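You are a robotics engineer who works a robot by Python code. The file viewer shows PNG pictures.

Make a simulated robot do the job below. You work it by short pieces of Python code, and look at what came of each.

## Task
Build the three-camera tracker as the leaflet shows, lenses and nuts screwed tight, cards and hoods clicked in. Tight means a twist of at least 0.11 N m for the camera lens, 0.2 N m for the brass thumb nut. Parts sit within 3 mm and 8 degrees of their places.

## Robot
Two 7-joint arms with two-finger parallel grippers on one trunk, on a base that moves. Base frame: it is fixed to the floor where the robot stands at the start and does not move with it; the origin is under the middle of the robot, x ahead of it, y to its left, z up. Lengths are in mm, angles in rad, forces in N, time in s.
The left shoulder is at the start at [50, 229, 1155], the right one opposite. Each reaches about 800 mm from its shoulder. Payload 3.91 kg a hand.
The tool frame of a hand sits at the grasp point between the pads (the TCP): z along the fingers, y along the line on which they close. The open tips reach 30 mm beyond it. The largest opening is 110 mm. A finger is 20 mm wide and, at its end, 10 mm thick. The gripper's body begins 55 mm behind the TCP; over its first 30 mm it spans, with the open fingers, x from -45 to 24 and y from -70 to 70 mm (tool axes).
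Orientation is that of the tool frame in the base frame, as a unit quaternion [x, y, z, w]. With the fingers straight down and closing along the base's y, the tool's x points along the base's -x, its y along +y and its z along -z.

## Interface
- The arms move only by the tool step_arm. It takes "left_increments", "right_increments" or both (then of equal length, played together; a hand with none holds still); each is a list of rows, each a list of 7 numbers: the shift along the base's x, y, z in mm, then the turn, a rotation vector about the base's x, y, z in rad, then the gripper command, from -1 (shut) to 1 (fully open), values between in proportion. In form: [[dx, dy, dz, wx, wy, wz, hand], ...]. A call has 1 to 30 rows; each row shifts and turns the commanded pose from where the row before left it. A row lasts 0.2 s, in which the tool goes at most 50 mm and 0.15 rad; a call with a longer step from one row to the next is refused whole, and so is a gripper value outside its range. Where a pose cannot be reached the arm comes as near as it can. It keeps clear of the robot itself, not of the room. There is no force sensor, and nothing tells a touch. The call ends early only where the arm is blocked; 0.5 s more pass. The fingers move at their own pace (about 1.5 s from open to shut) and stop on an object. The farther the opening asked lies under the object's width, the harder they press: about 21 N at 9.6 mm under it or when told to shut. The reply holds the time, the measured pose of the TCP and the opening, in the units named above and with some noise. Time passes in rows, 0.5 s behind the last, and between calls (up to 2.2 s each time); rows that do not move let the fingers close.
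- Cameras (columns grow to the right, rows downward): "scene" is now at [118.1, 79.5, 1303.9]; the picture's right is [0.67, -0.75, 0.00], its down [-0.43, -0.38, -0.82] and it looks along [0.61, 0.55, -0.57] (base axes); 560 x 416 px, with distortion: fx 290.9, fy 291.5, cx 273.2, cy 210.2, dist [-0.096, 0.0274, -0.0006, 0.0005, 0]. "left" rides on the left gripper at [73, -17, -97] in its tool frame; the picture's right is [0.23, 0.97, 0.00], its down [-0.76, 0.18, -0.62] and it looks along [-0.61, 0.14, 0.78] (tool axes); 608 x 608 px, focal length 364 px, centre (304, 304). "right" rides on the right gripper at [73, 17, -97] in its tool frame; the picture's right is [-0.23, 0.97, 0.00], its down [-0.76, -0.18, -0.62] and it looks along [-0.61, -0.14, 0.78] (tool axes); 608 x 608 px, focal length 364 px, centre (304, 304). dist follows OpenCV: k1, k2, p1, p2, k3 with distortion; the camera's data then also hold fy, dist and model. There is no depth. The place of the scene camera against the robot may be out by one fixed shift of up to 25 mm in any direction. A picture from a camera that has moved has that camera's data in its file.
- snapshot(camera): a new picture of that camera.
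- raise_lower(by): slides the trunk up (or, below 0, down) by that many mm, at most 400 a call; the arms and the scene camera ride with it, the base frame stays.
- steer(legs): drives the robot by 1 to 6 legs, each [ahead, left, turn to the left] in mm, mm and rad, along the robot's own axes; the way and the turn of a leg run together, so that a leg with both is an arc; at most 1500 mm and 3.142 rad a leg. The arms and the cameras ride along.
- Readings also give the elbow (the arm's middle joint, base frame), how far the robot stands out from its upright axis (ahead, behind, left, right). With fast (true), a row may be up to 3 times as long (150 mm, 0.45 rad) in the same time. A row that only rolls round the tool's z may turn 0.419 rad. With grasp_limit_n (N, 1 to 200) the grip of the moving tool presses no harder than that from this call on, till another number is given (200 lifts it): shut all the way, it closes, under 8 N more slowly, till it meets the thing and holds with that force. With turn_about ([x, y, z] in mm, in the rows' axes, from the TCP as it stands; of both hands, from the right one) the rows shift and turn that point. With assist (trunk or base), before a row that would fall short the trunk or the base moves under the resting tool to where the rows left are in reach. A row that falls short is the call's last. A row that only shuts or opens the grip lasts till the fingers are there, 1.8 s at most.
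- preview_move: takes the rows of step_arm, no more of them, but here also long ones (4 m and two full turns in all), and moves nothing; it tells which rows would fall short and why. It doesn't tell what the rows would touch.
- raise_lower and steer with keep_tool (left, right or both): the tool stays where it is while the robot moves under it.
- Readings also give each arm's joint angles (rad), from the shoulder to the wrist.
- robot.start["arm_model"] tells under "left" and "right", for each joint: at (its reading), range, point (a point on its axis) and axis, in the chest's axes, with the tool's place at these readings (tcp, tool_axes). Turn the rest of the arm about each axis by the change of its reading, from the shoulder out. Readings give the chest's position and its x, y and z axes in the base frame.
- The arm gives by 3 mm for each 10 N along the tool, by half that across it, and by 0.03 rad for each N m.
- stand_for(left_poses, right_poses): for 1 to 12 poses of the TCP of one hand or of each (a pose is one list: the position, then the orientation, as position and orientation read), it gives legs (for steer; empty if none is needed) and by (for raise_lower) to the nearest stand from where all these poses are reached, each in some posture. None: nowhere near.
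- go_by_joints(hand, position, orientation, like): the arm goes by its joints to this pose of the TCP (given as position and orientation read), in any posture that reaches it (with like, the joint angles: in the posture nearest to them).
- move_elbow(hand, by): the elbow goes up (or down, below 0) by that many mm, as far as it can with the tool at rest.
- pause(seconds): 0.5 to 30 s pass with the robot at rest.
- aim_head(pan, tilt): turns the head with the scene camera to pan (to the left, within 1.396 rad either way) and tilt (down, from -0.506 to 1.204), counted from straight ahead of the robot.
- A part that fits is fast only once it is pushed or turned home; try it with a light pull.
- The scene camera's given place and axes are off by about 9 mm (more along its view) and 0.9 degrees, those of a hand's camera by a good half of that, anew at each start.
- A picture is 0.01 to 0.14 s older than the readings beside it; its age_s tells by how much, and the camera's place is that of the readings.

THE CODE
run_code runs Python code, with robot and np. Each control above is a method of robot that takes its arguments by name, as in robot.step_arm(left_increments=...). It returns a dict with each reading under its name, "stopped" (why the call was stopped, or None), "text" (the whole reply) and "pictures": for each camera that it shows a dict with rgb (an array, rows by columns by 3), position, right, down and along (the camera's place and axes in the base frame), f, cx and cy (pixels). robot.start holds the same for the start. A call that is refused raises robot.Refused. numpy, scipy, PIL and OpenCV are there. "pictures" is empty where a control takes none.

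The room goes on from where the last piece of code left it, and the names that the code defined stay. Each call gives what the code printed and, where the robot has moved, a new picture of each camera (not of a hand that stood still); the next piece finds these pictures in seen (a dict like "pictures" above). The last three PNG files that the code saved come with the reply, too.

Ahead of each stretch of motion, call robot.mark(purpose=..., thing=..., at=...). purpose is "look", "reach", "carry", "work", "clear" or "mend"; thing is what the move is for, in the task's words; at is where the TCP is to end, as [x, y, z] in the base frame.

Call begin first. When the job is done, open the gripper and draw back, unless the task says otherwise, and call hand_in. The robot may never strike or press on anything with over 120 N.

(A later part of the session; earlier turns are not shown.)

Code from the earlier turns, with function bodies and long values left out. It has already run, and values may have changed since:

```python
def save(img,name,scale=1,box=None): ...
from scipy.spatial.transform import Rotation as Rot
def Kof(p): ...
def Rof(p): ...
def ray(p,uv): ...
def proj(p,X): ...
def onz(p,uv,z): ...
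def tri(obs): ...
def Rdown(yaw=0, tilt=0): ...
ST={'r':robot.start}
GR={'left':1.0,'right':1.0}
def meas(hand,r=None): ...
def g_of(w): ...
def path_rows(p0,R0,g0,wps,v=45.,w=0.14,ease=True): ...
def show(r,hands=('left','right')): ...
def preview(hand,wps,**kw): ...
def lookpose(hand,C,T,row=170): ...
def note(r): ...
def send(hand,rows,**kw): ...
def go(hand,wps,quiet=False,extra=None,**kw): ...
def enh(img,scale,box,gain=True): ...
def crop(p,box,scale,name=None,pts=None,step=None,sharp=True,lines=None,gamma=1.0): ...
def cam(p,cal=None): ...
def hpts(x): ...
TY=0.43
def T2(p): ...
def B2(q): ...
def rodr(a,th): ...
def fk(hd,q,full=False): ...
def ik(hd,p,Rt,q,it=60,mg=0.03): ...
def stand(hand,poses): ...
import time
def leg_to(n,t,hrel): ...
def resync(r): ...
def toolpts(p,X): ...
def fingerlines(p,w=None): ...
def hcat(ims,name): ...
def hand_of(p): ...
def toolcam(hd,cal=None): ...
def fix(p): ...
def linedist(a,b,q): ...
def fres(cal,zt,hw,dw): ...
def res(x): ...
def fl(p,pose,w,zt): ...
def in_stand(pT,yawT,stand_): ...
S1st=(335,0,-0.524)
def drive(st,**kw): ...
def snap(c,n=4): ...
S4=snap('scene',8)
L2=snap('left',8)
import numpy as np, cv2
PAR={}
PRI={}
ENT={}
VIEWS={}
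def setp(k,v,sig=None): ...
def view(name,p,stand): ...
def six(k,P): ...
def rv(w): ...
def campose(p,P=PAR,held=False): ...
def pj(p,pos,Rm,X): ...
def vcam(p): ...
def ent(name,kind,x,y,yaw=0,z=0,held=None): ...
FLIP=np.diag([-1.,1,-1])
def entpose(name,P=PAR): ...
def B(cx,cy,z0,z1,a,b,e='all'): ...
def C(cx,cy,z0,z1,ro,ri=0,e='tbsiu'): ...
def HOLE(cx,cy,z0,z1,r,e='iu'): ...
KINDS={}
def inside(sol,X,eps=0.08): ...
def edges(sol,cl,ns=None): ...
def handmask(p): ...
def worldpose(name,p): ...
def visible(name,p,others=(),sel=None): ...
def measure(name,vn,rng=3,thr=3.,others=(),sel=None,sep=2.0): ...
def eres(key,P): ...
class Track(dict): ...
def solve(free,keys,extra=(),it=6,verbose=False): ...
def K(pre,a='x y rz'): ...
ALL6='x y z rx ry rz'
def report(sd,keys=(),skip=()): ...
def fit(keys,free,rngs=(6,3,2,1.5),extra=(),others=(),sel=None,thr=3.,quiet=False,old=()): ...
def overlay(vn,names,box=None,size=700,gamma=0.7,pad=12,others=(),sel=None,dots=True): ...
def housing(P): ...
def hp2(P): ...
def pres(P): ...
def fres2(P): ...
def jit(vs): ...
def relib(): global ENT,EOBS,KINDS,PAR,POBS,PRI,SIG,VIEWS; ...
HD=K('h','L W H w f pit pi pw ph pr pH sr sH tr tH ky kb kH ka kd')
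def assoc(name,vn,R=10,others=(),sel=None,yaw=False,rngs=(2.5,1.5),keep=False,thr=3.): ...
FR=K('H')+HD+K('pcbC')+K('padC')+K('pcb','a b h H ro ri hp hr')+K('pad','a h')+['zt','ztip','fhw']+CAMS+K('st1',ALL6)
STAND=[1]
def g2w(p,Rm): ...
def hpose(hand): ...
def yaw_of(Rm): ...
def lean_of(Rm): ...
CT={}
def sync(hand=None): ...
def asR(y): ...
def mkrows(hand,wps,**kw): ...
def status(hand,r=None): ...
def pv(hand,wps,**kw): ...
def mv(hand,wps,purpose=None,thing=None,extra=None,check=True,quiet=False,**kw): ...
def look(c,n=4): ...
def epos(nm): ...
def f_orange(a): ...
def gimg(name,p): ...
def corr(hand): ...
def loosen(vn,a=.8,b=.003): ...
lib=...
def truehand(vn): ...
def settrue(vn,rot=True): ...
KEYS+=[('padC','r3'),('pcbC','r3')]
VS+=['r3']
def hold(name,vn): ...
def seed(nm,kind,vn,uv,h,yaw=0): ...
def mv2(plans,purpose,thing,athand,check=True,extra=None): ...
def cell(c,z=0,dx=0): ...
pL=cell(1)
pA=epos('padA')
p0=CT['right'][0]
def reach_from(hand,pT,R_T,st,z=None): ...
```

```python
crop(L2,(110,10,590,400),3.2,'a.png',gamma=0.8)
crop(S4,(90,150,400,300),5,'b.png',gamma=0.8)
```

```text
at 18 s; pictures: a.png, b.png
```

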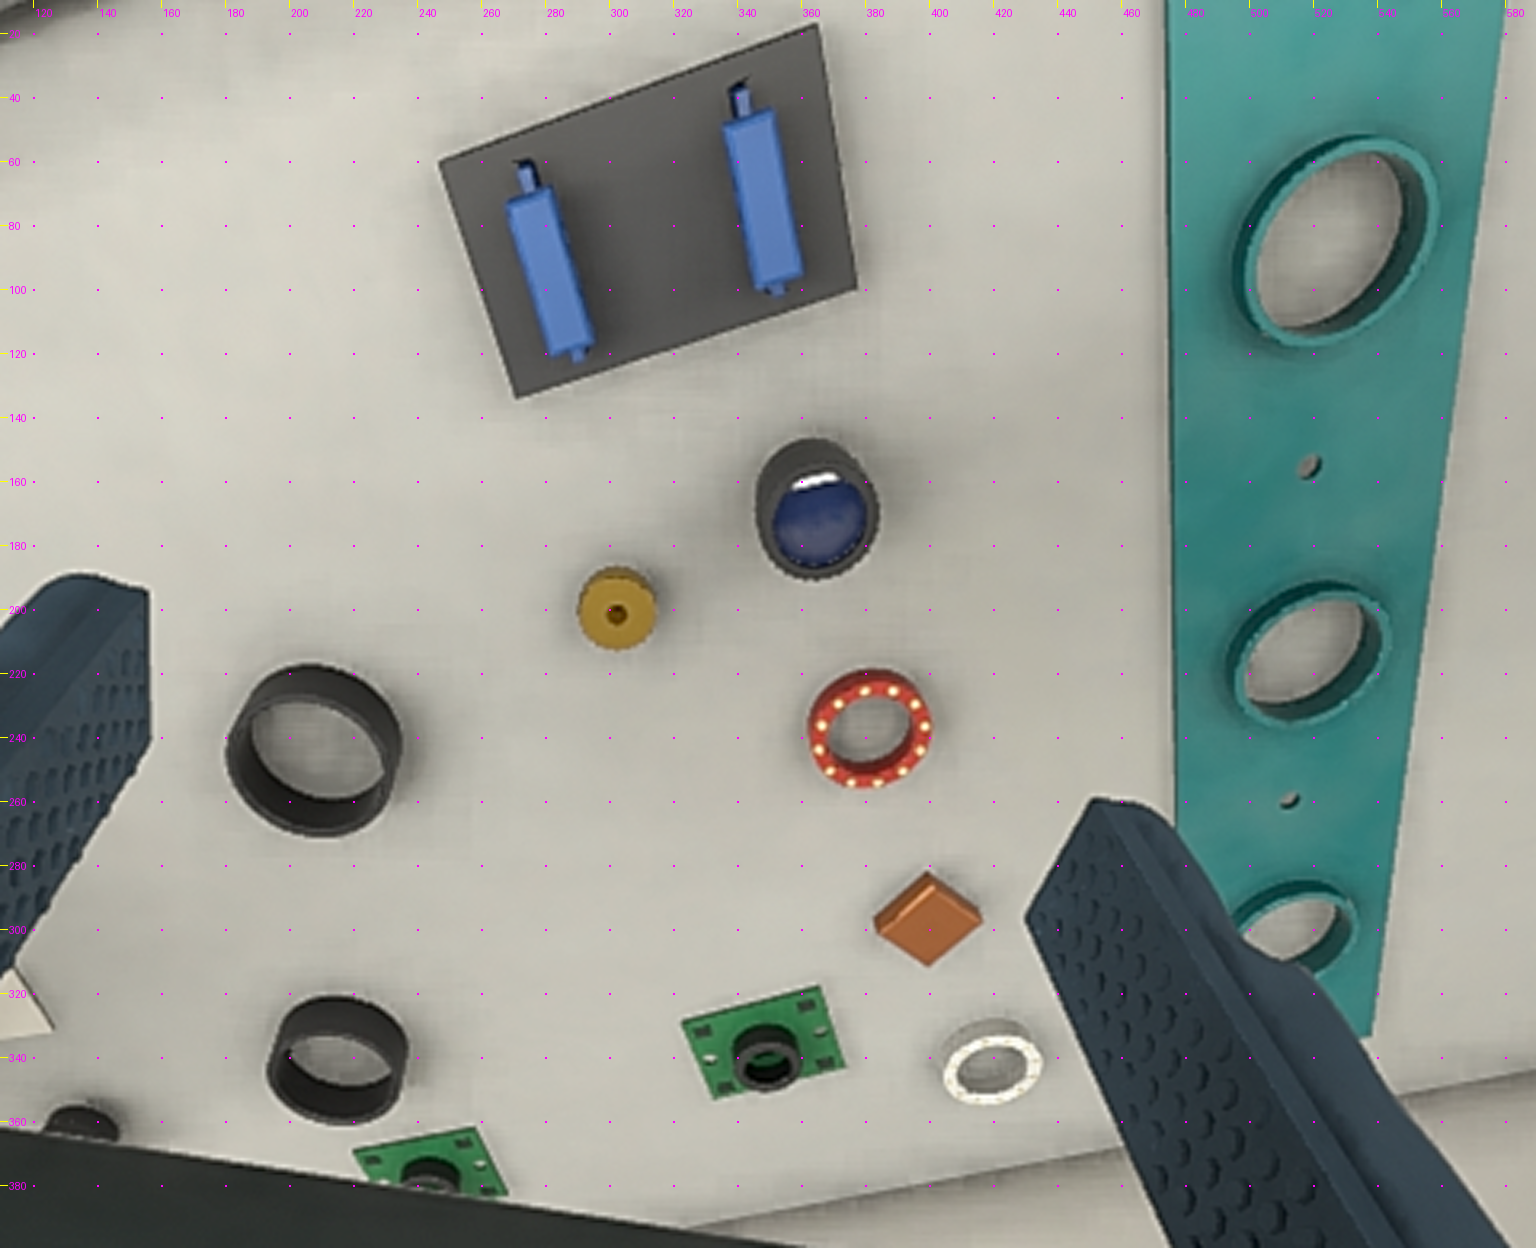

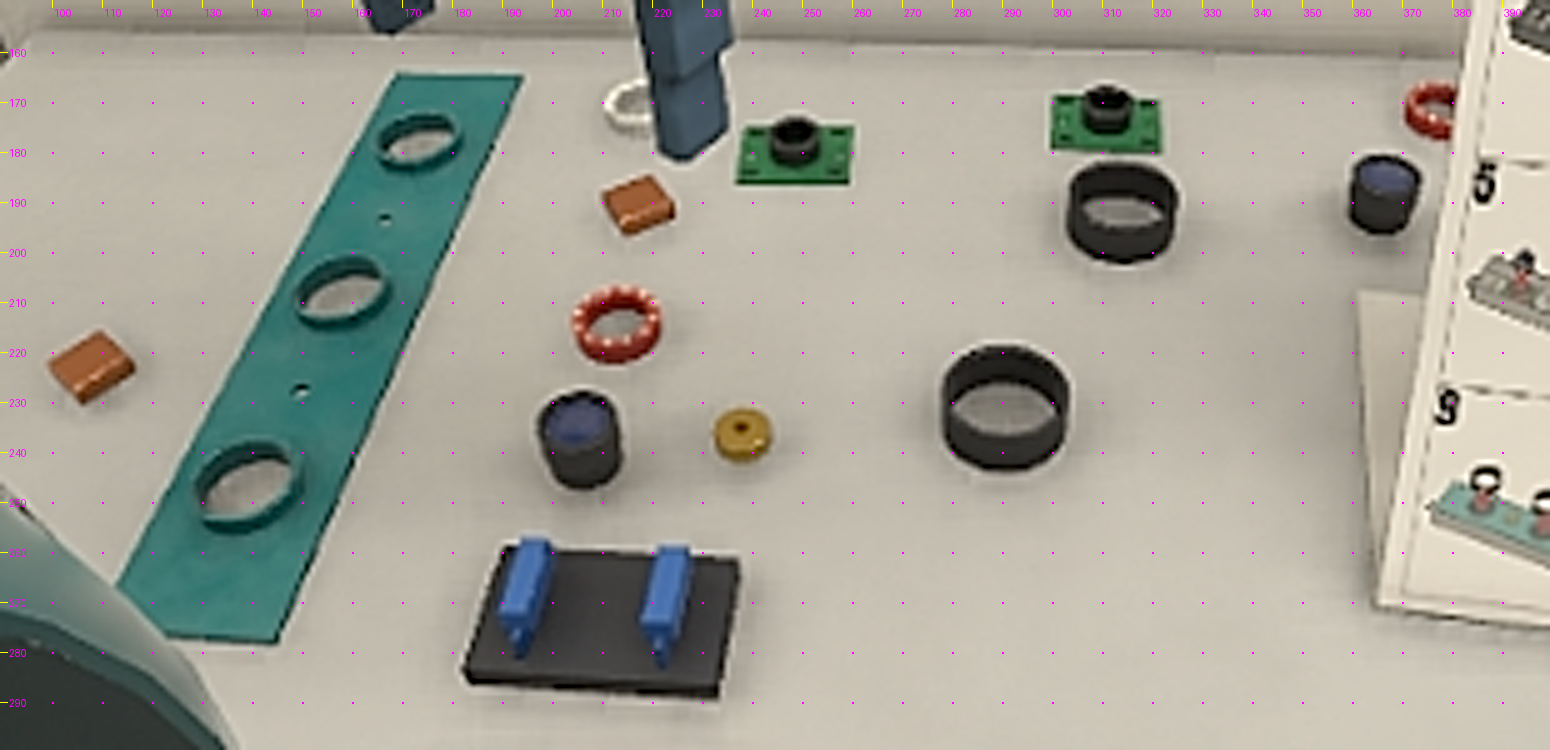

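```python
def dims(pre,sig=2,**kw):
    for k,v in kw.items(): setp(pre+'.'+k,v,sig)
dims('ring',ro=20,ri=15,h=10);KINDS['ring']=lambda P:[C(0,0,0,P['ring.h'],P['ring.ro'],P['ring.ri'])]
dims('lens',3,r=16.5,z0=9,h=34,sr=10);KINDS['lens']=lambda P:[C(0,0,P['lens.z0'],P['lens.h'],P['lens.r'],0,'tbs'),C(0,0,0,P['lens.z0'],P['lens.sr'],0,'bs')]
dims('nut',r=12,h=10,ri=3);KINDS['nut']=lambda P:[C(0,0,0,P['nut.h'],P['nut.r'],P['nut.ri'],'tbsi')]
dims('hood',ro=27.5,ri=25,h=22);KINDS['hood']=lambda P:[C(0,0,0,P['hood.h'],P['hood.ro'],P['hood.ri'])]
dims('cov',L=400,W=80,h=3,ro=24,ri=21,H=11,hr=3.5)
def cover(P):
    g=lambda k:P['cov.'+k];S=[B(0,0,0,g('h'),g('W'),g('L'))]
    for c in(-1,0,1): S+=[HOLE(0,c*P['h.pit'],0,g('h'),g('ri'),'u'),C(0,c*P['h.pit'],g('h'),g('H'),g('ro'),g('ri'),'tbsi')]
    return S+[HOLE(0,s*P['h.pit']/2,0,g('h'),g('hr')) for s in(-1,1)]
KINDS['cover']=cover
dims('card',3,a=38,b=10,z0=22,h=34,ba=48,bb=3,bh=24);KINDS['card']=lambda P:[B(0,0,P['card.z0'],P['card.h'],P['card.a'],P['card.b']),B(0,0,4,P['card.bh'],P['card.ba'],P['card.bb'],'tv')]
dims('stand',3,a=68,b=100,h=10);KINDS['stand']=lambda P:[B(0,0,0,P['stand.h'],P['stand.a'],P['stand.b'])]
seed('redA','ring','L2',(381,239),10);seed('white','ring','L2',(420,343.5),10);seed('redB','ring','S4',(377.3,170.5),10)
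seed('lensB','lens','L2',(365,173),34);seed('lensC','lens','S4',(367,184.5),34);seed('lensA','lens','L0',(442.3,254),34)
seed('nutA','nut','L2',(302.3,201.5),10);seed('hoodB','hood','L2',(206.5,249),22);seed('hoodA','hood','L2',(214,346),22)
seed('pcbA','pcb','L2',(349.3,343),16);seed('pcbB','pcb','S4',(311,170),16);seed('cover','cover','L2',(518,216),11,np.pi/2)
seed('cardA','card','L2',(348,74),34);seed('cardB','card','L2',(281,96),34);seed('cst','stand','L2',(314,79),10)
NEW=[(n,v) for n in('redA','lensB','nutA','hoodB','hoodA','pcbA','cover','cardA','cardB','cst','padB') for v in('L2','S4')]+[('white','L2'),('white','S1'),('redB','S4'),('lensC','S4'),('lensC','S1'),('lensA','L0'),('lensA','S1'),('pcbB','S4'),('pcbB','L2'),('padA','S4'),('padA','S1'),('cover','L0'),('cst','L0'),('cardA','L0'),('cardB','L0')]
for n,v in NEW: assoc(n,v,R=4,yaw=ENT[n]['kind'] in('cover','stand'),others=[o for o in('cardA','cardB','cst') if o!=n and ENT[n]['kind'] in('card','stand')])
ROUND=('ring','lens','nut','hood')
def KE(n): return K(n,'x y' if ENT[n]['kind'] in ROUND else 'x y rz')
FR2=sum([KE(n) for n in dict.fromkeys(n for n,v in NEW)],[])+K('ring','ro ri h')+K('lens','r z0 h')+K('nut','r h ri')+K('hood','ro ri h')+K('cov','L W h ro ri H hr')+K('card','a b z0 h ba bh')+K('stand','a b h')
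KEYS.remove(('padC','r3'))
FRJ=FR+FR2+jit(VS);t0=time.time();sd=solve(FRJ,KEYS+NEW,[pres,fres2],it=4)
for rg in(2.5,1.5):
    for n,v in NEW: measure(n,v,rg,3,[o for o in('cardA','cardB','cst') if o!=n and ENT[n]['kind'] in('card','stand')])
    sd=solve(FRJ,KEYS+NEW,[pres,fres2],it=3)
report(sd,NEW);print(time.time()-t0)
overlay('L2',[n for n,v in NEW if v=='L2'],box=(110,10,590,400),size=1500).save('a.png')
```

```text
H.x=668.59(0.71) H.y=-2.40(0.68) H.rz=-0.0038(0.0017) h.L=399.38(0.55) h.W=80.02(0.27) h.H=38.85(0.21) h.w=3.18(0.08) h.f=3.47(0.37) h.pit=124.98(0.21) h.pi=32.71(1.31) h.pw=2.00(1.00) h.ph=6.00(3.00) h.pr=2.44(0.17) h.pH=24.56(0.39) h.sr=6.52(0.13) h.sH=37.85(0.62) h.tr=2.64(0.34) h.tH=56.49(0.48) h.ky=178.19(0.27) h.kb=11.49(0.26) h.kH=11.60(0.65) h.ka=54.00(8.00) h.kd=3.32(0.31) pcbC.x=641.65(0.87) pcbC.y=-408.92(0.68) pcbC.rz=0.0287(0.0025) padC.x=631.77(0.97) padC.y=-510.13(0.73) padC.rz=-0.0986(0.0026) pcb.a=49.67(0.11) pcb.b=61.66(0.15) pcb.h=2.64(0.07) pcb.H=16.17(0.10) pcb.ro=14.39(0.05) pcb.ri=10.33(0.08) pcb.hp=25.00(0.14) pcb.hr=2.78(0.19) pad.a=29.78(0.09) pad.h=10.98(0.12) zt=807.82(1.97) ztip=20.68(1.88) fhw=9.47(0.11) scene.x=-9.08(1.03) scene.y=-9.12(1.69) scene.z=-4.65(1.47) scene.rx=0.0009(0.0021) scene.ry=-0.0051(0.0022) scene.rz=0.0180(0.0021) left.x=-1.76(0.34) left.y=5.65(1.19) left.z=1.20(1.48) left.rx=-0.0006(0.0022) left.ry=0.0030(0.0021) left.rz=-0.0019(0.0017) right.x=0.16(0.28) right.y=-2.48(1.18) right.z=4.98(1.48) right.rx=0.0057(0.0017) right.ry=0.0017(0.0018) right.rz=-0.0079(0.0014) st1.x=-0.49(0.78) st1.y=0.63(0.77) st1.z=0.21(0.54) st1.rx=0.0002(0.0006) st1.ry=-0.0000(0.0006) st1.rz=-0.0009(0.0015) redA.x=968.36(1.09) redA.y=188.69(1.09) lensB.x=881.89(1.00) lensB.y=183.95(0.99) nutA.x=900.47(0.97) nutA.y=116.60(0.98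) hoodB.x=917.99(0.92) hoodB.y=0.90(0.97) hoodA.x=1058.61(1.06) hoodA.y=-56.69(1.17) pcbA.x=1111.40(1.23) pcbA.y=120.59(1.26) pcbA.rz=0.0446(0.0091) cover.x=981.41(1.25) cover.y=333.31(1.22) cover.rz=1.5770(0.0019) cardA.x=799.70(0.93) cardA.y=185.28(0.90) cardA.rz=0.0023(0.0047) cardB.x=799.19(0.92) cardB.y=129.22(0.87) cardB.rz=-0.0038(0.0048) cst.x=796.07(0.90) cst.y=157.44(0.88) cst.rz=-0.0029(0.0025) padB.x=1059.56(1.22) padB.y=197.55(1.21) padB.rz=-0.9529(0.0132) white.x=1146.14(1.39) white.y=213.41(1.34) redB.x=1164.73(1.35) redB.y=-242.72(1.61) lensC.x=1068.83(1.19) lensC.y=-191.17(1.21) lensA.x=629.34(0.89) lensA.y=309.73(0.89) pcbB.x=1149.19(1.19) pcbB.y=-52.34(1.32) pcbB.rz=-0.0657(0.0245) padA.x=926.98(1.38) padA.y=443.44(1.35) padA.rz=-0.5773(0.0491) ring.ro=20.88(0.10) ring.ri=15.43(0.11) ring.h=10.76(0.26) lens.r=16.81(0.06) lens.z0=6.36(0.39) lens.h=32.72(0.35) nut.r=12.36(0.08) nut.h=10.12(0.33) nut.ri=3.00(2.00) hood.ro=28.23(0.09) hood.ri=25.24(0.14) hood.h=22.31(0.41) cov.L=399.20(1.36) cov.W=80.10(0.31) cov.h=3.52(0.26) cov.ro=24.06(0.11) cov.ri=21.42(0.11) cov.H=12.96(0.30) cov.hr=3.60(0.90) card.a=35.37(0.28) card.b=11.51(0.12) card.z0=20.21(2.76) card.h=32.98(0.31) card.ba=49.62(0.77) card.bh=23.06(1.29) stand.a=66.66(0.25) stand.b=99.96(0.20) stand.h=10.85(0.32)
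redA/L2:158,0.24 redA/S4:36,0.09 lensB/L2:92,0.22 lensB/S4:75,0.16 nutA/L2:62,0.10 nutA/S4:34,0.17 hoodB/L2:146,0.07 hoodB/S4:52,0.05 hoodA/L2:79,0.08 hoodA/S4:47,0.08 pcbA/L2:174,0.13 pcbA/S4:13,0.19 cover/L2:434,0.14 cover/S4:249,0.07 cardA/L2:29,0.22 cardA/S4:28,0.09 cardB/L2:33,0.12 cardB/S4:17,0.11 cst/L2:146,0.05 cst/S4:136,0.07 padB/L2:59,0.16 padB/S4:28,0.17 white/L2:149,0.14 white/S1:13,0.11 redB/S4:21,0.08 lensC/S4:58,0.08 lensC/S1:35,0.22 lensA/L0:99,0.28 lensA/S1:66,0.09 pcbB/S4:12,0.16 pcbB/L2:30,0.04 padA/S4:32,0.31 padA/S1:12,0.10 cover/L0:97,0.19 cst/L0:158,0.14 cardA/L0:71,0.28 cardB/L0:36,0.17
35.776872873306274
at 18 s; pictures: a.png
```

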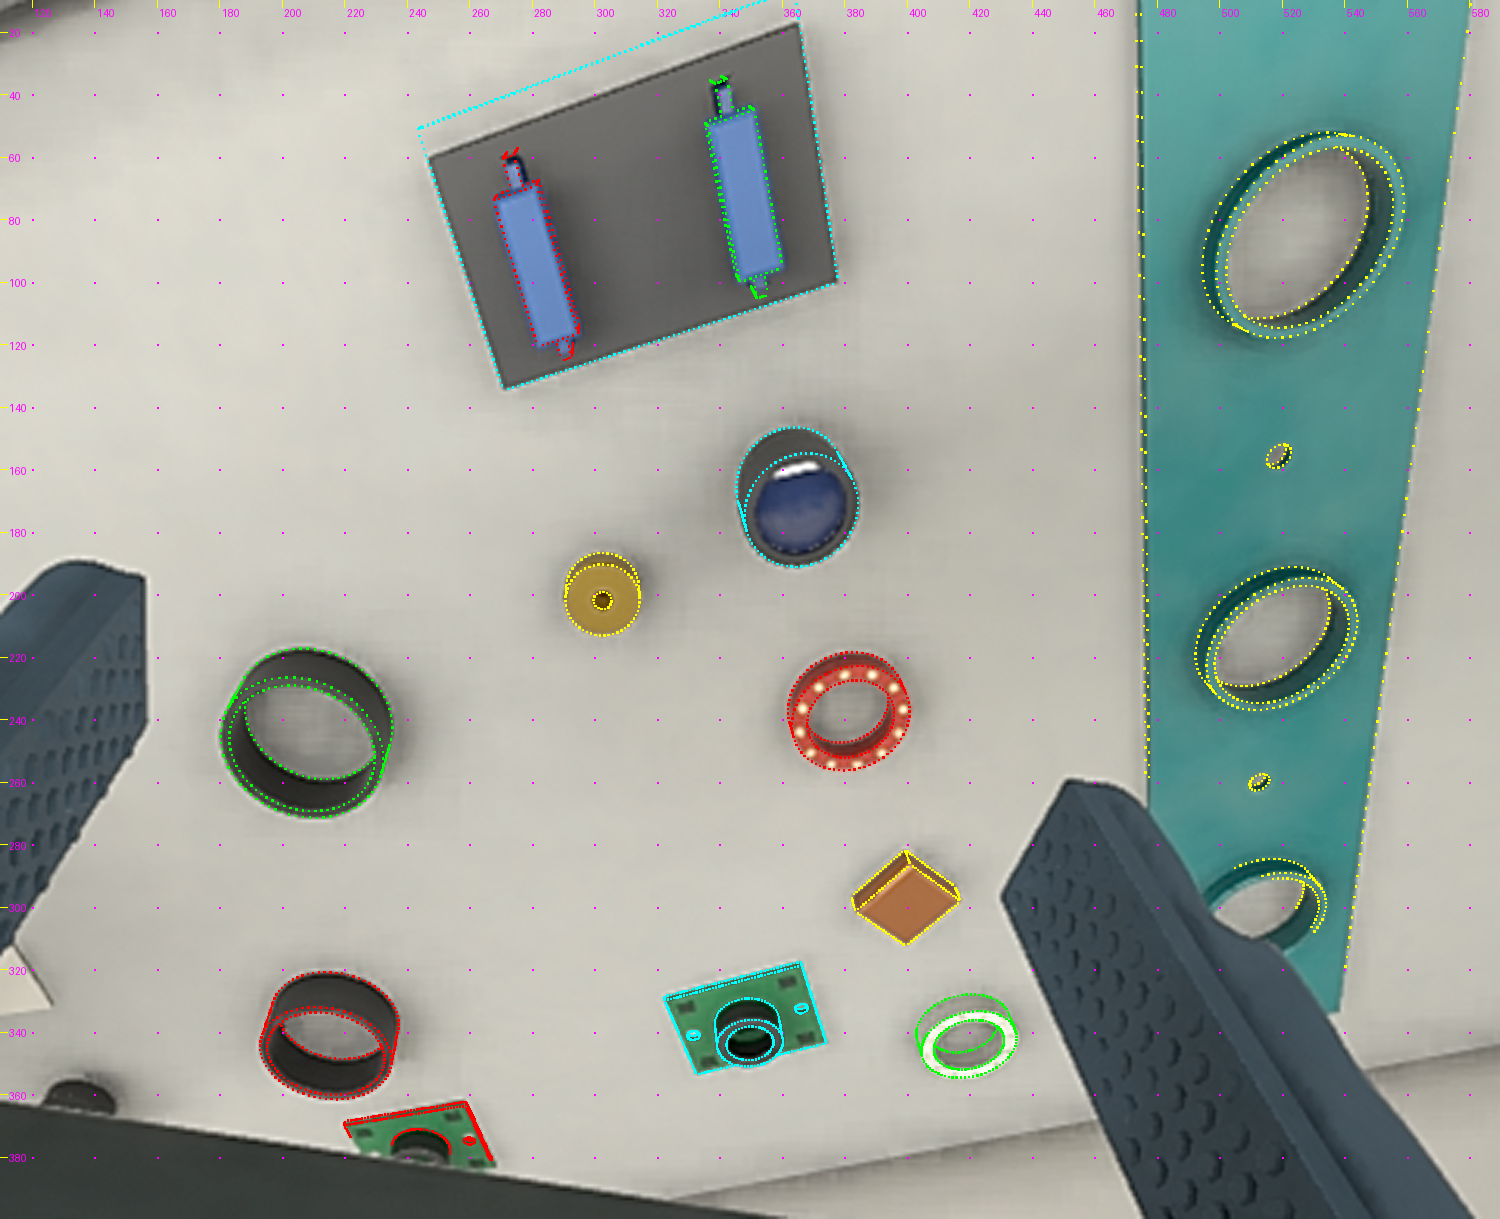

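```python
S1b=(337,130,-0.524)
for nm,hd,p,y in(('padA','left',epos('padA'),-.6),('padB','left',epos('padB'),-.95),('pcbC','right',epos('pcbC'),1.57),('c1','left',cell(1),-1.57),('c0','left',cell(0),-1.57),('c0','right',cell(0),1.57),('c-1','right',cell(-1),1.57)):
    print(nm,hd,[reach_from(hd,[p[0],p[1],z],y,S1b) for z in(833,905)])
def driveT(st,purpose,thing,hand,**kw):
    c=T2(ST['r']['chest position']);A=np.array(ST['r']['chest axes']);h0=np.arctan2(A[0][1],A[0][0])-TY
    Q=Rot.from_euler('z',st[2]-h0);new={}
    for hd in CT: new[hd]=(Q.apply(CT[hd][0]-[c[0],c[1],0])+[st[0],st[1],0],Q*CT[hd][1]) if kw.get('keep_tool') not in(hd,'both') else CT[hd]
    robot.mark(purpose=purpose,thing=thing,at=[round(float(v),1) for v in B2(new[hand][0])])
    r=drive(st,**kw);old=STAND[0];STAND[0]+=1
    for a,s_ in zip(ALL6.split(),(2,2,.7,.0007,.0007,.003)): setp('st%d.'%STAND[0]+a,0,s_)
    c2=T2(r['chest position']);A=np.array(r['chest axes']);h1=np.arctan2(A[0][1],A[0][0])-TY;Q=Rot.from_euler('z',h1-h0)
    for hd in CT:
        CT[hd]=(Q.apply(CT[hd][0]-[c[0],c[1],0])+[c2[0],c2[1],0],Q*CT[hd][1]) if kw.get('keep_tool') not in(hd,'both') else hpose(hd)
        status(hd)
    return r
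pR=cell(-1);p0=CT['right'][0]
mv('right',[([p0[0],p0[1],870],None,None,25),([pR[0],pR[1]-130,890],np.pi/2,None,40)],'carry','orange pad to the right pocket')
driveT(S1b,'carry','orange pad to the right pocket','right')
vr=look('right',6);print(vr)
print(assoc('padCh',vr,R=3,yaw=True,thr=8),assoc('H',vr,R=6,others=['padCh']))
overlay(vr,['H','padCh'],box=(100,0,560,460),size=1400,others=['padCh']).save('a.png')
```

```text
padA left ['ok', 'ok']
padB left [([[0.0, 0.0, -0.524]], -100.0), ([[0.0, 0.0, -0.524]], 0.0)]
pcbC right [([], -100.0), 'ok']
c1 left ['ok', 'ok']
c0 left ['ok', 'ok']
c0 right ['ok', 'ok']
c-1 right ['ok', 'ok']
t=20.1 right p=[ 666.65 -257.09  889.53] yaw=1.570 err=[-1.46  0.28 -0.47] rerr=[0.0026, -0.0004, -0.0008] w=29.4 q=[1.78, 0.35, -2.06, 1.81, 1.68, -1.13, -0.71] elbow=[ 475. -448. 1205.] chest z=1154
leg [-66.82 113.06   0.  ] stop None  chest T [ 334.52  128.99 1153.  ] hrel -0.5228 [249.4, 257.4, -0.095] [0. 0. 1.]
t=22.0 left p=[ 819.1   274.02 1080.31] yaw=-0.524 err=[ 1.06  1.69 -0.54] rerr=[-0.0004, -0.0003, 0.0005] w=110.1 q=[-0.18, 1.9, 0.4, 2.07, 1.96, -1.59, 0.6] elbow=[ 670.  539. 1258.] chest z=1153
t=22.0 right p=[ 666.74 -125.49  890.53] yaw=1.574 err=[1.86 0.95 0.53] rerr=[0.0015, -0.0012, 0.0009] w=29.4 q=[1.78, 0.35, -2.06, 1.81, 1.68, -1.13, -0.71] elbow=[ 471. -318. 1208.] chest z=1153
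r4
[ -0.3   -0.44 -24.11   0.01  -0.    -1.59] [669.08   0.32   0.     0.     0.    -0.  ]
at 22 s; pictures: scene, right, left, a.png
```

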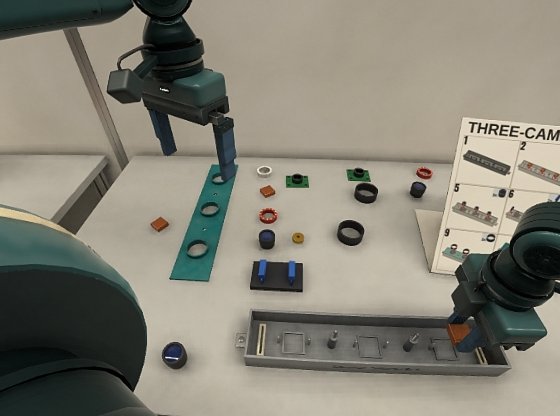

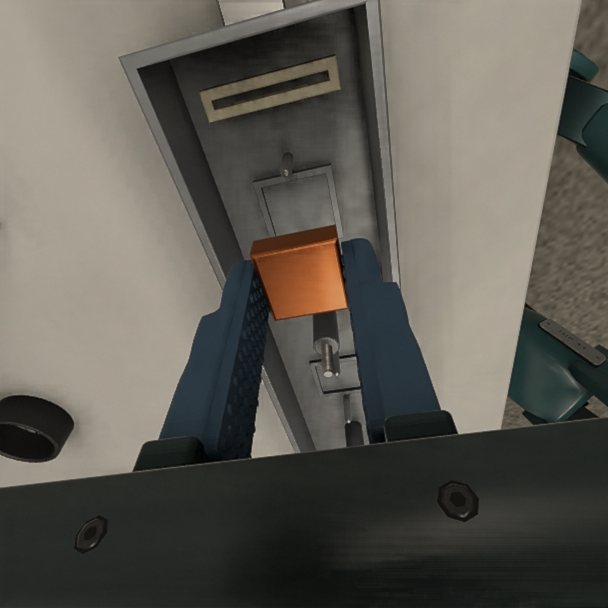

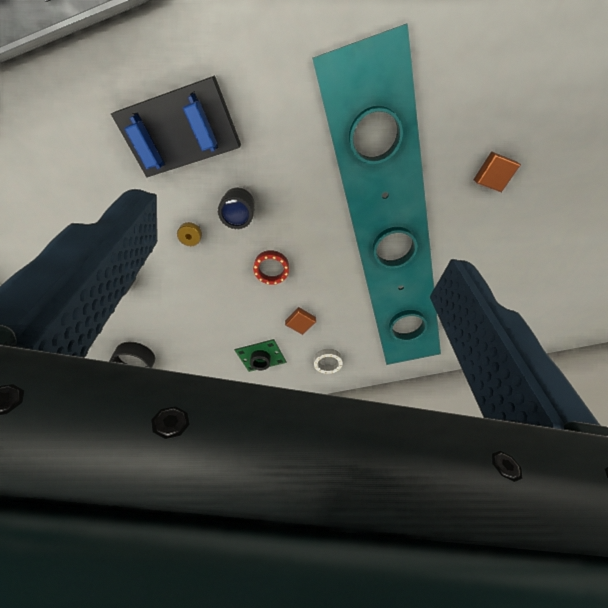

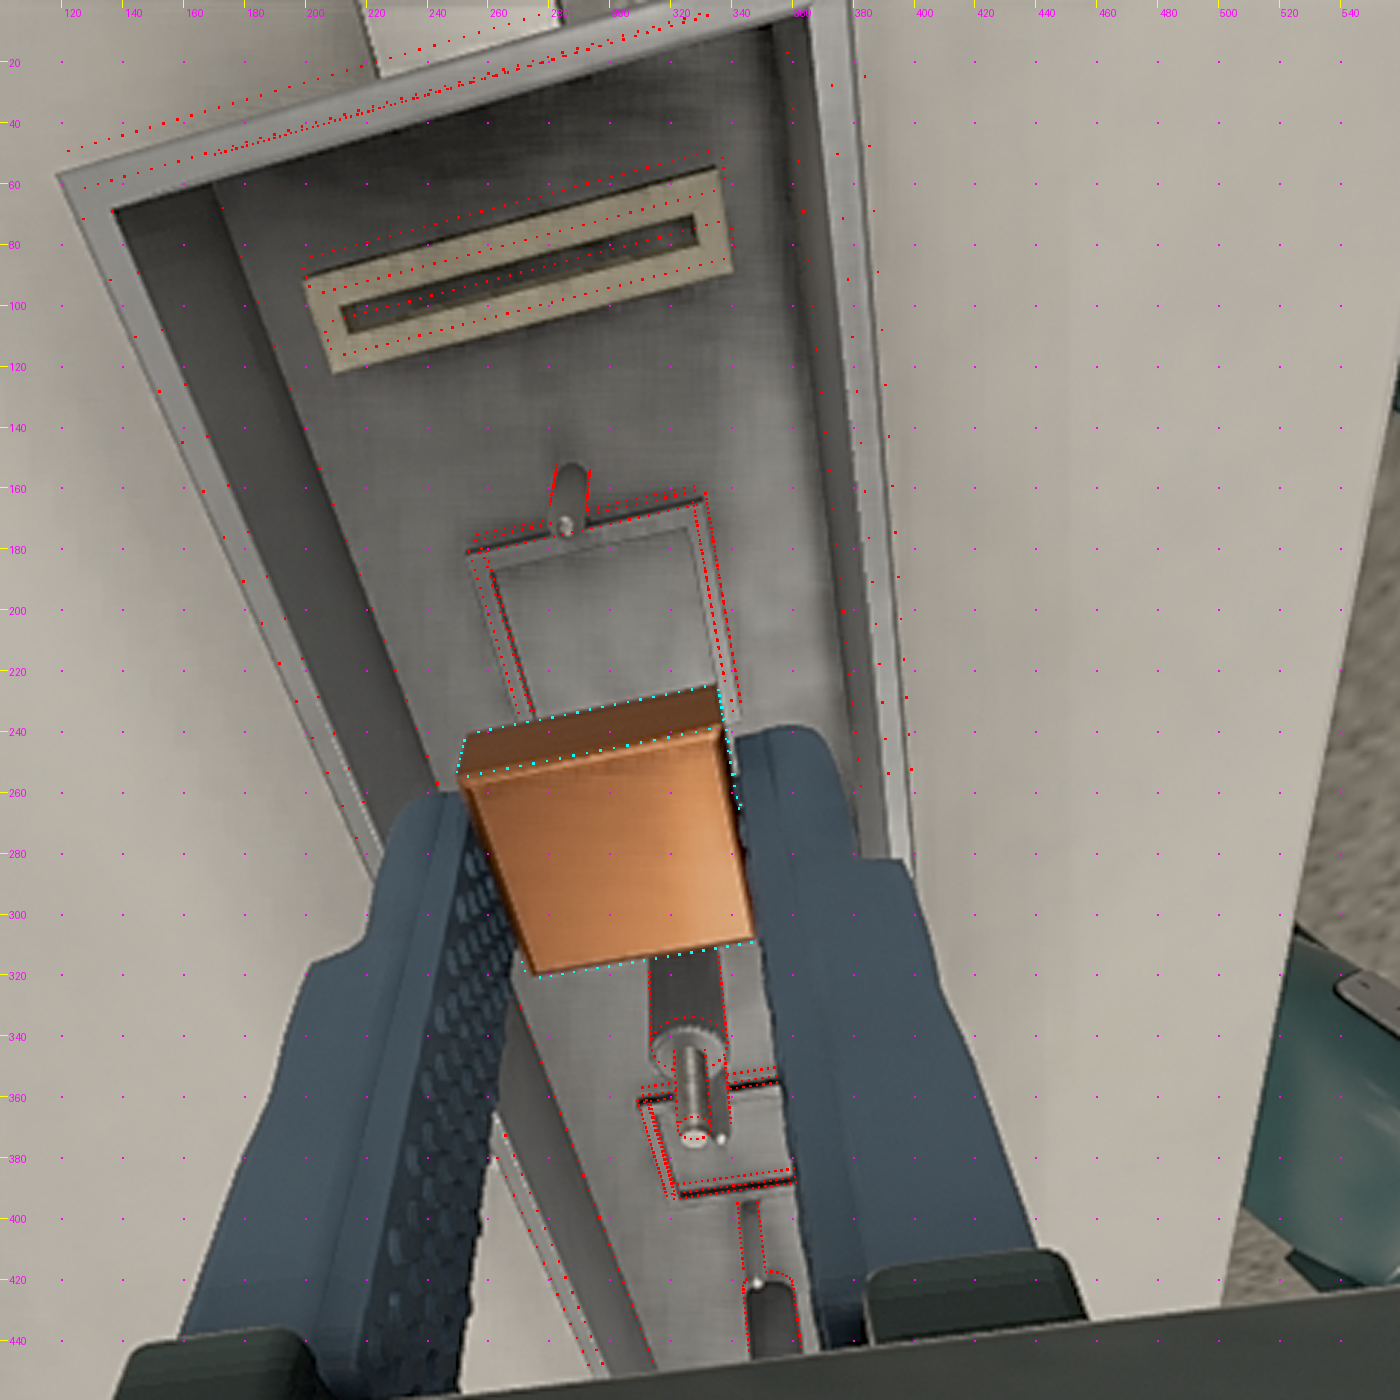

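```python
lib=lib.replace("np.clip(L/1.5,3,70)","np.clip(L/1.5,3,140)");relib()
dims('h',1.5,kc=46,kd=4,pi=32,pw=2,ph=6.5,ka=54,kb=12,pc=2)
def housing(P):
    g=lambda k:P['h.'+k];L,W,H,w,f=g('L'),g('W'),g('H'),g('w'),g('f');S=[]
    S+=[B(0,0,0,f,W-2*w,L-2*w,'t')]
    for s in(-1,1):
        S+=[B(s*(W-w)/2,0,0,H,w,L,'tby'),B(0,s*(L-w)/2,0,H,W,w,'tbx')]
        S+=[C(0,s*g('pit')/2,f,g('sH'),g('sr'),0,'tbs'),C(0,s*g('pit')/2,g('sH'),g('tH')-0.6,g('tr'),0,'ts')]
        for s2 in(-1,1):
            S+=[B(0,s*g('ky')+s2*(g('kb')+g('kd'))/4,f,g('kH'),g('ka'),(g('kb')-g('kd'))/2,'tx'),B(s2*(g('ka')+g('kc'))/4,s*g('ky'),f,g('kH'),(g('ka')-g('kc'))/2,g('kb'),'ty')]
    for c in(-1,0,1):
        y=c*g('pit');a=g('pi');pw=g('pw')
        for s in(-1,1):
            S+=[B(s*(a+pw)/2,y,f,g('ph'),pw,a+2*pw,'tby'),B(0,y+s*(a+pw)/2,f,g('ph'),a+2*pw,pw,'tbx'),C(0,y+s*P['pcb.hp'],f,g('pH')-2,g('pr'),0,'sb')]
    return S
KINDS['house']=housing
for n,v_ in KEYS:
    if n=='H': measure(n,v_,1.5)
vl=look('left',6);vs=look('scene',6);print(vl,vs)
def locate(vn,names,R=6,others=(),sel=None,extra_free=(),rngs=(2.5,1.5),quiet=False):
    """fix the pose of this picture from known things"""
    for n in names: assoc(n,vn,R=R,others=[o for o in others if o!=n],sel=sel)
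    ks=[(n,vn) for n in names];fr=K(vn,ALL6)+list(extra_free);sd=solve(fr,ks,it=4)
    for rg in rngs:
        for n in names: measure(n,vn,rg,3,[o for o in others if o!=n],sel)
        sd=solve(fr,ks,it=3)
    if not quiet:
        print(vn,'shift',six(vn,PAR)[:3],np.round(six(vn,PAR)[3:],4).tolist(),'sd',np.round([sd[k] for k in K(vn,'x y z')],2));report({k:sd[k] for k in extra_free},ks)
    return ks
N2=locate(vl,['cover','cst','redA','lensB','nutA','pcbA','white','padB','H'],extra_free=K('st2','x y rz'),others=['cardA','cardB'])
N2+=locate(vr,['H'],others=['padCh'],extra_free=K('h','pi pw ph ka kb kc kd kH'))
assoc('padA',vl,R=5,yaw=True,thr=8,keep=True);N2+=[('padA',vl)]
N2+=locate(vs,['cover','lensA','hoodB','hoodA','redB','lensC','pcbB','pcbA','white','cst'],others=['cardA','cardB'])
VS+=[vl,vr,vs];HD+=K('h','kc');FR+=K('h','kc')+K('st2',ALL6)
PAR['stand.a']=60;PAR['cst.x']+=3
for n,v_ in NEW+N2:
    if n=='cst': assoc(n,v_,R=2,others=['cardA','cardB'])
ALLK=KEYS+NEW+N2;FRJ=FR+FR2+jit(VS);t0=time.time();sd=solve(FRJ,ALLK,[pres,fres2],it=3)
for n,v_ in [k for k in ALLK if k[0] in('H','cst') or k in N2]: measure(n,v_,1.5,3,['padCh'] if v_==vr else ['cardA','cardB'] if n=='cst' else [])
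sd=solve(FRJ,ALLK,[pres,fres2],it=3);report(sd,N2);print(time.time()-t0)
overlay(vr,['H','padCh'],box=(160,30,420,400),size=1300,others=['padCh']).save('a.png')
```

```text
l5 s6
l5 shift [0.01 0.24 0.38] [-0.0017, -0.0001, -0.0013] sd [0.74 0.75 0.19]
st2.x=0.04(0.81) st2.y=1.47(1.06) st2.rz=0.0000(0.0019)
cover/l5:1027,0.23 cst/l5:189,0.20 redA/l5:174,0.21 lensB/l5:99,0.23 nutA/l5:62,0.28 pcbA/l5:86,0.20 white/l5:169,0.16 padB/l5:58,0.16 H/l5:112,0.19
r4 shift [-0.32  0.33  0.54] [0.0021, 0.0011, -0.0027] sd [0.33 0.27 0.25]
h.pi=31.16(0.30) h.pw=2.41(0.19) h.ph=6.75(0.42) h.ka=53.12(0.45) h.kb=10.78(0.24) h.kc=46.01(0.58) h.kd=3.69(0.13) h.kH=15.11(0.77)
H/r4:792,0.22
s6 shift [-0.73 -0.14  0.7 ] [-0.0001, 0.0, -0.0009] sd [0.28 0.38 0.43]

cover/s6:603,0.09 lensA/s6:93,0.17 hoodB/s6:85,0.08 hoodA/s6:75,0.06 redB/s6:25,0.11 lensC/s6:59,0.09 pcbB/s6:13,0.13 pcbA/s6:15,0.28 white/s6:23,0.12 cst/s6:210,0.06
H.x=668.52(0.62) H.y=-2.36(0.63) H.rz=-0.0038(0.0015) h.L=399.79(0.49) h.W=79.90(0.19) h.H=38.86(0.15) h.w=3.13(0.05) h.f=3.55(0.26) h.pit=125.01(0.17) h.pi=31.20(0.31) h.pw=2.39(0.19) h.ph=6.62(0.48) h.pr=2.45(0.18) h.pH=24.63(0.36) h.sr=6.55(0.11) h.sH=37.98(0.65) h.tr=2.73(0.27) h.tH=56.55(0.42) h.ky=178.13(0.21) h.kb=11.13(0.20) h.kH=12.08(0.50) h.ka=53.83(0.67) h.kd=3.71(0.13) pcbC.x=641.64(0.81) pcbC.y=-408.97(0.64) pcbC.rz=0.0284(0.0024) padC.x=631.78(0.91) padC.y=-510.04(0.69) padC.rz=-0.0986(0.0025) pcb.a=49.57(0.10) pcb.b=61.57(0.14) pcb.h=2.64(0.07) pcb.H=16.09(0.10) pcb.ro=14.33(0.05) pcb.ri=10.27(0.08) pcb.hp=24.99(0.15) pcb.hr=2.80(0.20) pad.a=29.69(0.09) pad.h=10.96(0.11) zt=807.37(1.93) ztip=20.79(1.87) fhw=9.47(0.11) scene.x=-8.82(0.83) scene.y=-9.23(1.57) scene.z=-5.21(1.40) scene.rx=0.0004(0.0017) scene.ry=-0.0056(0.0019) scene.rz=0.0181(0.0018) left.x=-1.77(0.30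) left.y=5.76(1.18) left.z=1.18(1.47) left.rx=0.0003(0.0018) left.ry=0.0030(0.0018) left.rz=-0.0019(0.0015) right.x=0.11(0.26) right.y=-2.64(1.17) right.z=5.18(1.47) right.rx=0.0053(0.0015) right.ry=0.0021(0.0016) right.rz=-0.0075(0.0014) st1.x=-0.31(0.71) st1.y=0.72(0.74) st1.z=-0.13(0.49) st1.rx=0.0005(0.0006) st1.ry=0.0000(0.0006) st1.rz=-0.0010(0.0014) h.kc=46.25(0.72) st2.x=-0.12(0.76) st2.y=1.73(0.83) st2.z=0.36(0.51) st2.rx=0.0001(0.0006) st2.ry=-0.0001(0.0006) st2.rz=-0.0009(0.0016) redA.x=968.47(0.91) redA.y=188.87(0.99) lensB.x=881.82(0.84) lensB.y=183.99(0.89) nutA.x=900.50(0.82) nutA.y=116.54(0.89) hoodB.x=917.95(0.79) hoodB.y=1.04(0.89) hoodA.x=1058.58(0.91) hoodA.y=-56.52(1.06) pcbA.x=1111.49(1.02) pcbA.y=120.78(1.14) pcbA.rz=0.0477(0.0072) cover.x=981.62(1.03) cover.y=333.74(1.07) cover.rz=1.5768(0.0016) cardA.x=799.74(0.80) cardA.y=185.46(0.81) cardA.rz=0.0023(0.0047) cardB.x=799.22(0.79) cardB.y=129.33(0.79) cardB.rz=-0.0038(0.0048) cst.x=799.41(0.76) cst.y=157.61(0.80) cst.rz=-0.0036(0.0021) padB.x=1059.69(1.01) padB.y=197.72(1.10) padB.rz=-0.9473(0.0097) white.x=1146.19(1.13) white.y=213.54(1.21) redB.x=1164.20(1.13) redB.y=-243.30(1.34) lensC.x=1068.35(1.01) lensC.y=-191.00(1.10) lensA.x=629.07(0.79) lensA.y=309.94(0.77) pcbB.x=1149.10(1.01) pcbB.y=-52.16(1.20) pcbB.rz=-0.0528(0.0224) padA.x=926.70(1.11) padA.y=443.79(1.12) padA.rz=-0.6165(0.0085) ring.ro=20.90(0.07) ring.ri=15.45(0.08) ring.h=10.81(0.17) lens.r=16.84(0.05) lens.z0=6.76(0.27) lens.h=32.99(0.25) nut.r=12.37(0.06) nut.h=10.16(0.24) nut.ri=3.00(2.00) hood.ro=28.19(0.09) hood.ri=25.29(0.13) hood.h=22.58(0.40) cov.L=400.01(0.62) cov.W=80.03(0.20) cov.h=3.39(0.22) cov.ro=24.10(0.09) cov.ri=21.41(0.09) cov.H=12.84(0.26) cov.hr=3.62(0.86) card.a=35.39(0.28) card.b=11.52(0.12) card.z0=20.18(2.77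) card.h=32.96(0.28) card.ba=49.70(0.75) card.bh=23.09(1.29) stand.a=60.07(0.15) stand.b=99.98(0.16) stand.h=10.91(0.18)
cover/l5:1038,0.18 cst/l5:179,0.14 redA/l5:174,0.22 lensB/l5:99,0.19 nutA/l5:62,0.21 pcbA/l5:86,0.18 white/l5:169,0.17 padB/l5:58,0.12 H/l5:112,0.16 H/r4:791,0.21 padA/l5:50,0.05 cover/s6:600,0.11 lensA/s6:93,0.16 hoodB/s6:85,0.07 hoodA/s6:75,0.05 redB/s6:25,0.05 lensC/s6:59,0.09 pcbB/s6:13,0.11 pcbA/s6:16,0.26 white/s6:23,0.12 cst/s6:226,0.07
37.67073965072632
at 22 s; pictures: a.png
```

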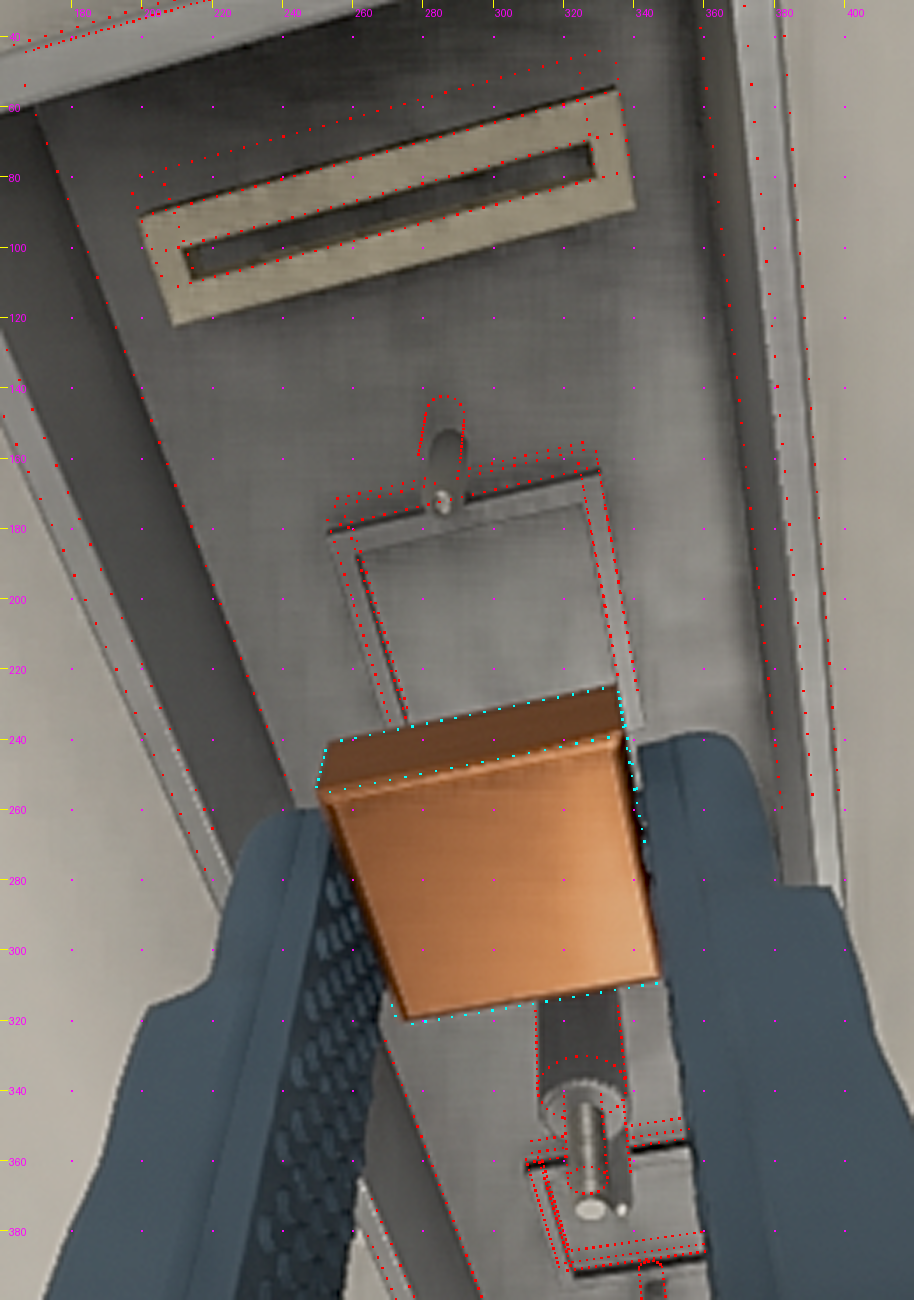

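```python
for k in K(vr,ALL6): PAR[k]=0
for k in K('h','pi pw ph ka kb kc kd kH'): PAR[k]=PRI[k]
PAR['h.kH']=11.6
print(assoc('H',vr,R=16,others=['padCh']))
locate(vr,['H'],R=16,others=['padCh'],extra_free=K('h','pi pw ph ka kb kc kd'))
sd=solve(FRJ,ALLK,[pres,fres2],it=3);measure('H',vr,1.5,3,['padCh']);sd=solve(FRJ,ALLK,[pres,fres2],it=2)
report({k:v for k,v in sd.items() if k.split('.')[0] in('H','h','zt','ztip','left','right','st1','st2','pad','pcb')},[('H',vr)])
for vn in VS: print(vn,six(vn,PAR)[:3],np.round(six(vn,PAR)[3:],4).tolist())
overlay(vr,['H','padCh'],box=(160,30,420,400),size=1300,others=['padCh']).save('a.png')
```

```text
[668.48  -2.75   0.     0.     0.    -0.  ]
r4 shift [0.06 0.18 0.03] [0.0012, 0.0009, -0.0018] sd [0.32 0.27 0.24]
h.pi=31.19(0.30) h.pw=2.38(0.19) h.ph=6.53(0.42) h.ka=53.51(0.54) h.kb=11.04(0.21) h.kc=46.16(0.74) h.kd=3.77(0.14)
H/r4:780,0.19
H.x=668.53(0.62) H.y=-2.36(0.63) H.rz=-0.0039(0.0015) h.L=399.81(0.49) h.W=79.90(0.19) h.H=38.85(0.15) h.w=3.13(0.05) h.f=3.56(0.26) h.pit=125.01(0.17) h.pi=31.19(0.31) h.pw=2.38(0.19) h.ph=6.62(0.49) h.pr=2.44(0.18) h.pH=24.63(0.36) h.sr=6.55(0.11) h.sH=37.98(0.65) h.tr=2.79(0.28) h.tH=56.55(0.42) h.ky=178.13(0.21) h.kb=11.14(0.20) h.kH=12.01(0.50) h.ka=53.50(0.55) h.kd=3.72(0.13) pcb.a=49.57(0.10) pcb.b=61.57(0.14) pcb.h=2.64(0.07) pcb.H=16.09(0.10) pcb.ro=14.33(0.05) pcb.ri=10.27(0.08) pcb.hp=24.99(0.15) pcb.hr=2.80(0.20) pad.a=29.69(0.09) pad.h=10.96(0.11) zt=807.38(1.93) ztip=20.79(1.87) left.x=-1.76(0.30) left.y=5.76(1.18) left.z=1.17(1.47) left.rx=0.0003(0.0018) left.ry=0.0030(0.0018) left.rz=-0.0019(0.0015) right.x=0.12(0.26) right.y=-2.63(1.17) right.z=5.17(1.47) right.rx=0.0052(0.0015) right.ry=0.0020(0.0016) right.rz=-0.0075(0.0014) st1.x=-0.31(0.71) st1.y=0.71(0.74) st1.z=-0.13(0.49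) st1.rx=0.0005(0.0006) st1.ry=0.0000(0.0006) st1.rz=-0.0010(0.0014) h.kc=46.16(0.74) st2.x=-0.13(0.76) st2.y=1.71(0.83) st2.z=0.36(0.52) st2.rx=0.0001(0.0006) st2.ry=-0.0001(0.0006) st2.rz=-0.0009(0.0016)
H/r4:778,0.21
L0 [-0.37 -0.6  -0.1 ] [0.0006, -0.0002, -0.0]
R0 [-0.81 -0.18  0.09] [0.0024, 0.0017, 0.0007]
S4 [-0.41  0.32  0.31] [-0.0003, 0.0003, 0.001]
R3 [0.4  0.38 0.05] [-0.0023, -0.0004, 0.0002]
R4 [ 0.16 -0.35 -1.21] [0.0005, -0.0007, -0.002]
L2 [0.49 0.27 0.57] [0.0011, 0.001, 0.0006]
S3 [-0.08  0.16  0.02] [0.0009, -0.0006, 0.0004]
S1 [ 0.93 -0.16 -0.38] [0.0012, 0.0006, -0.0018]
r1 [ 0.16  0.07 -0.11] [0.0001, -0.0002, -0.0004]
r2 [-0.62 -0.25  0.25] [0.0008, 0.0007, 0.0022]
r3 [0.17 0.05 0.02] [-0.0014, -0.0013, -0.0006]
l5 [0.25 0.15 0.16] [-0.0007, 0.0001, -0.0004]
r4 [0.06 0.21 0.09] [0.0013, 0.001, -0.0018]
s6 [-0.33 -0.09  0.22] [-0.0001, 0.0002, -0.0001]
at 22 s; pictures: a.png
```

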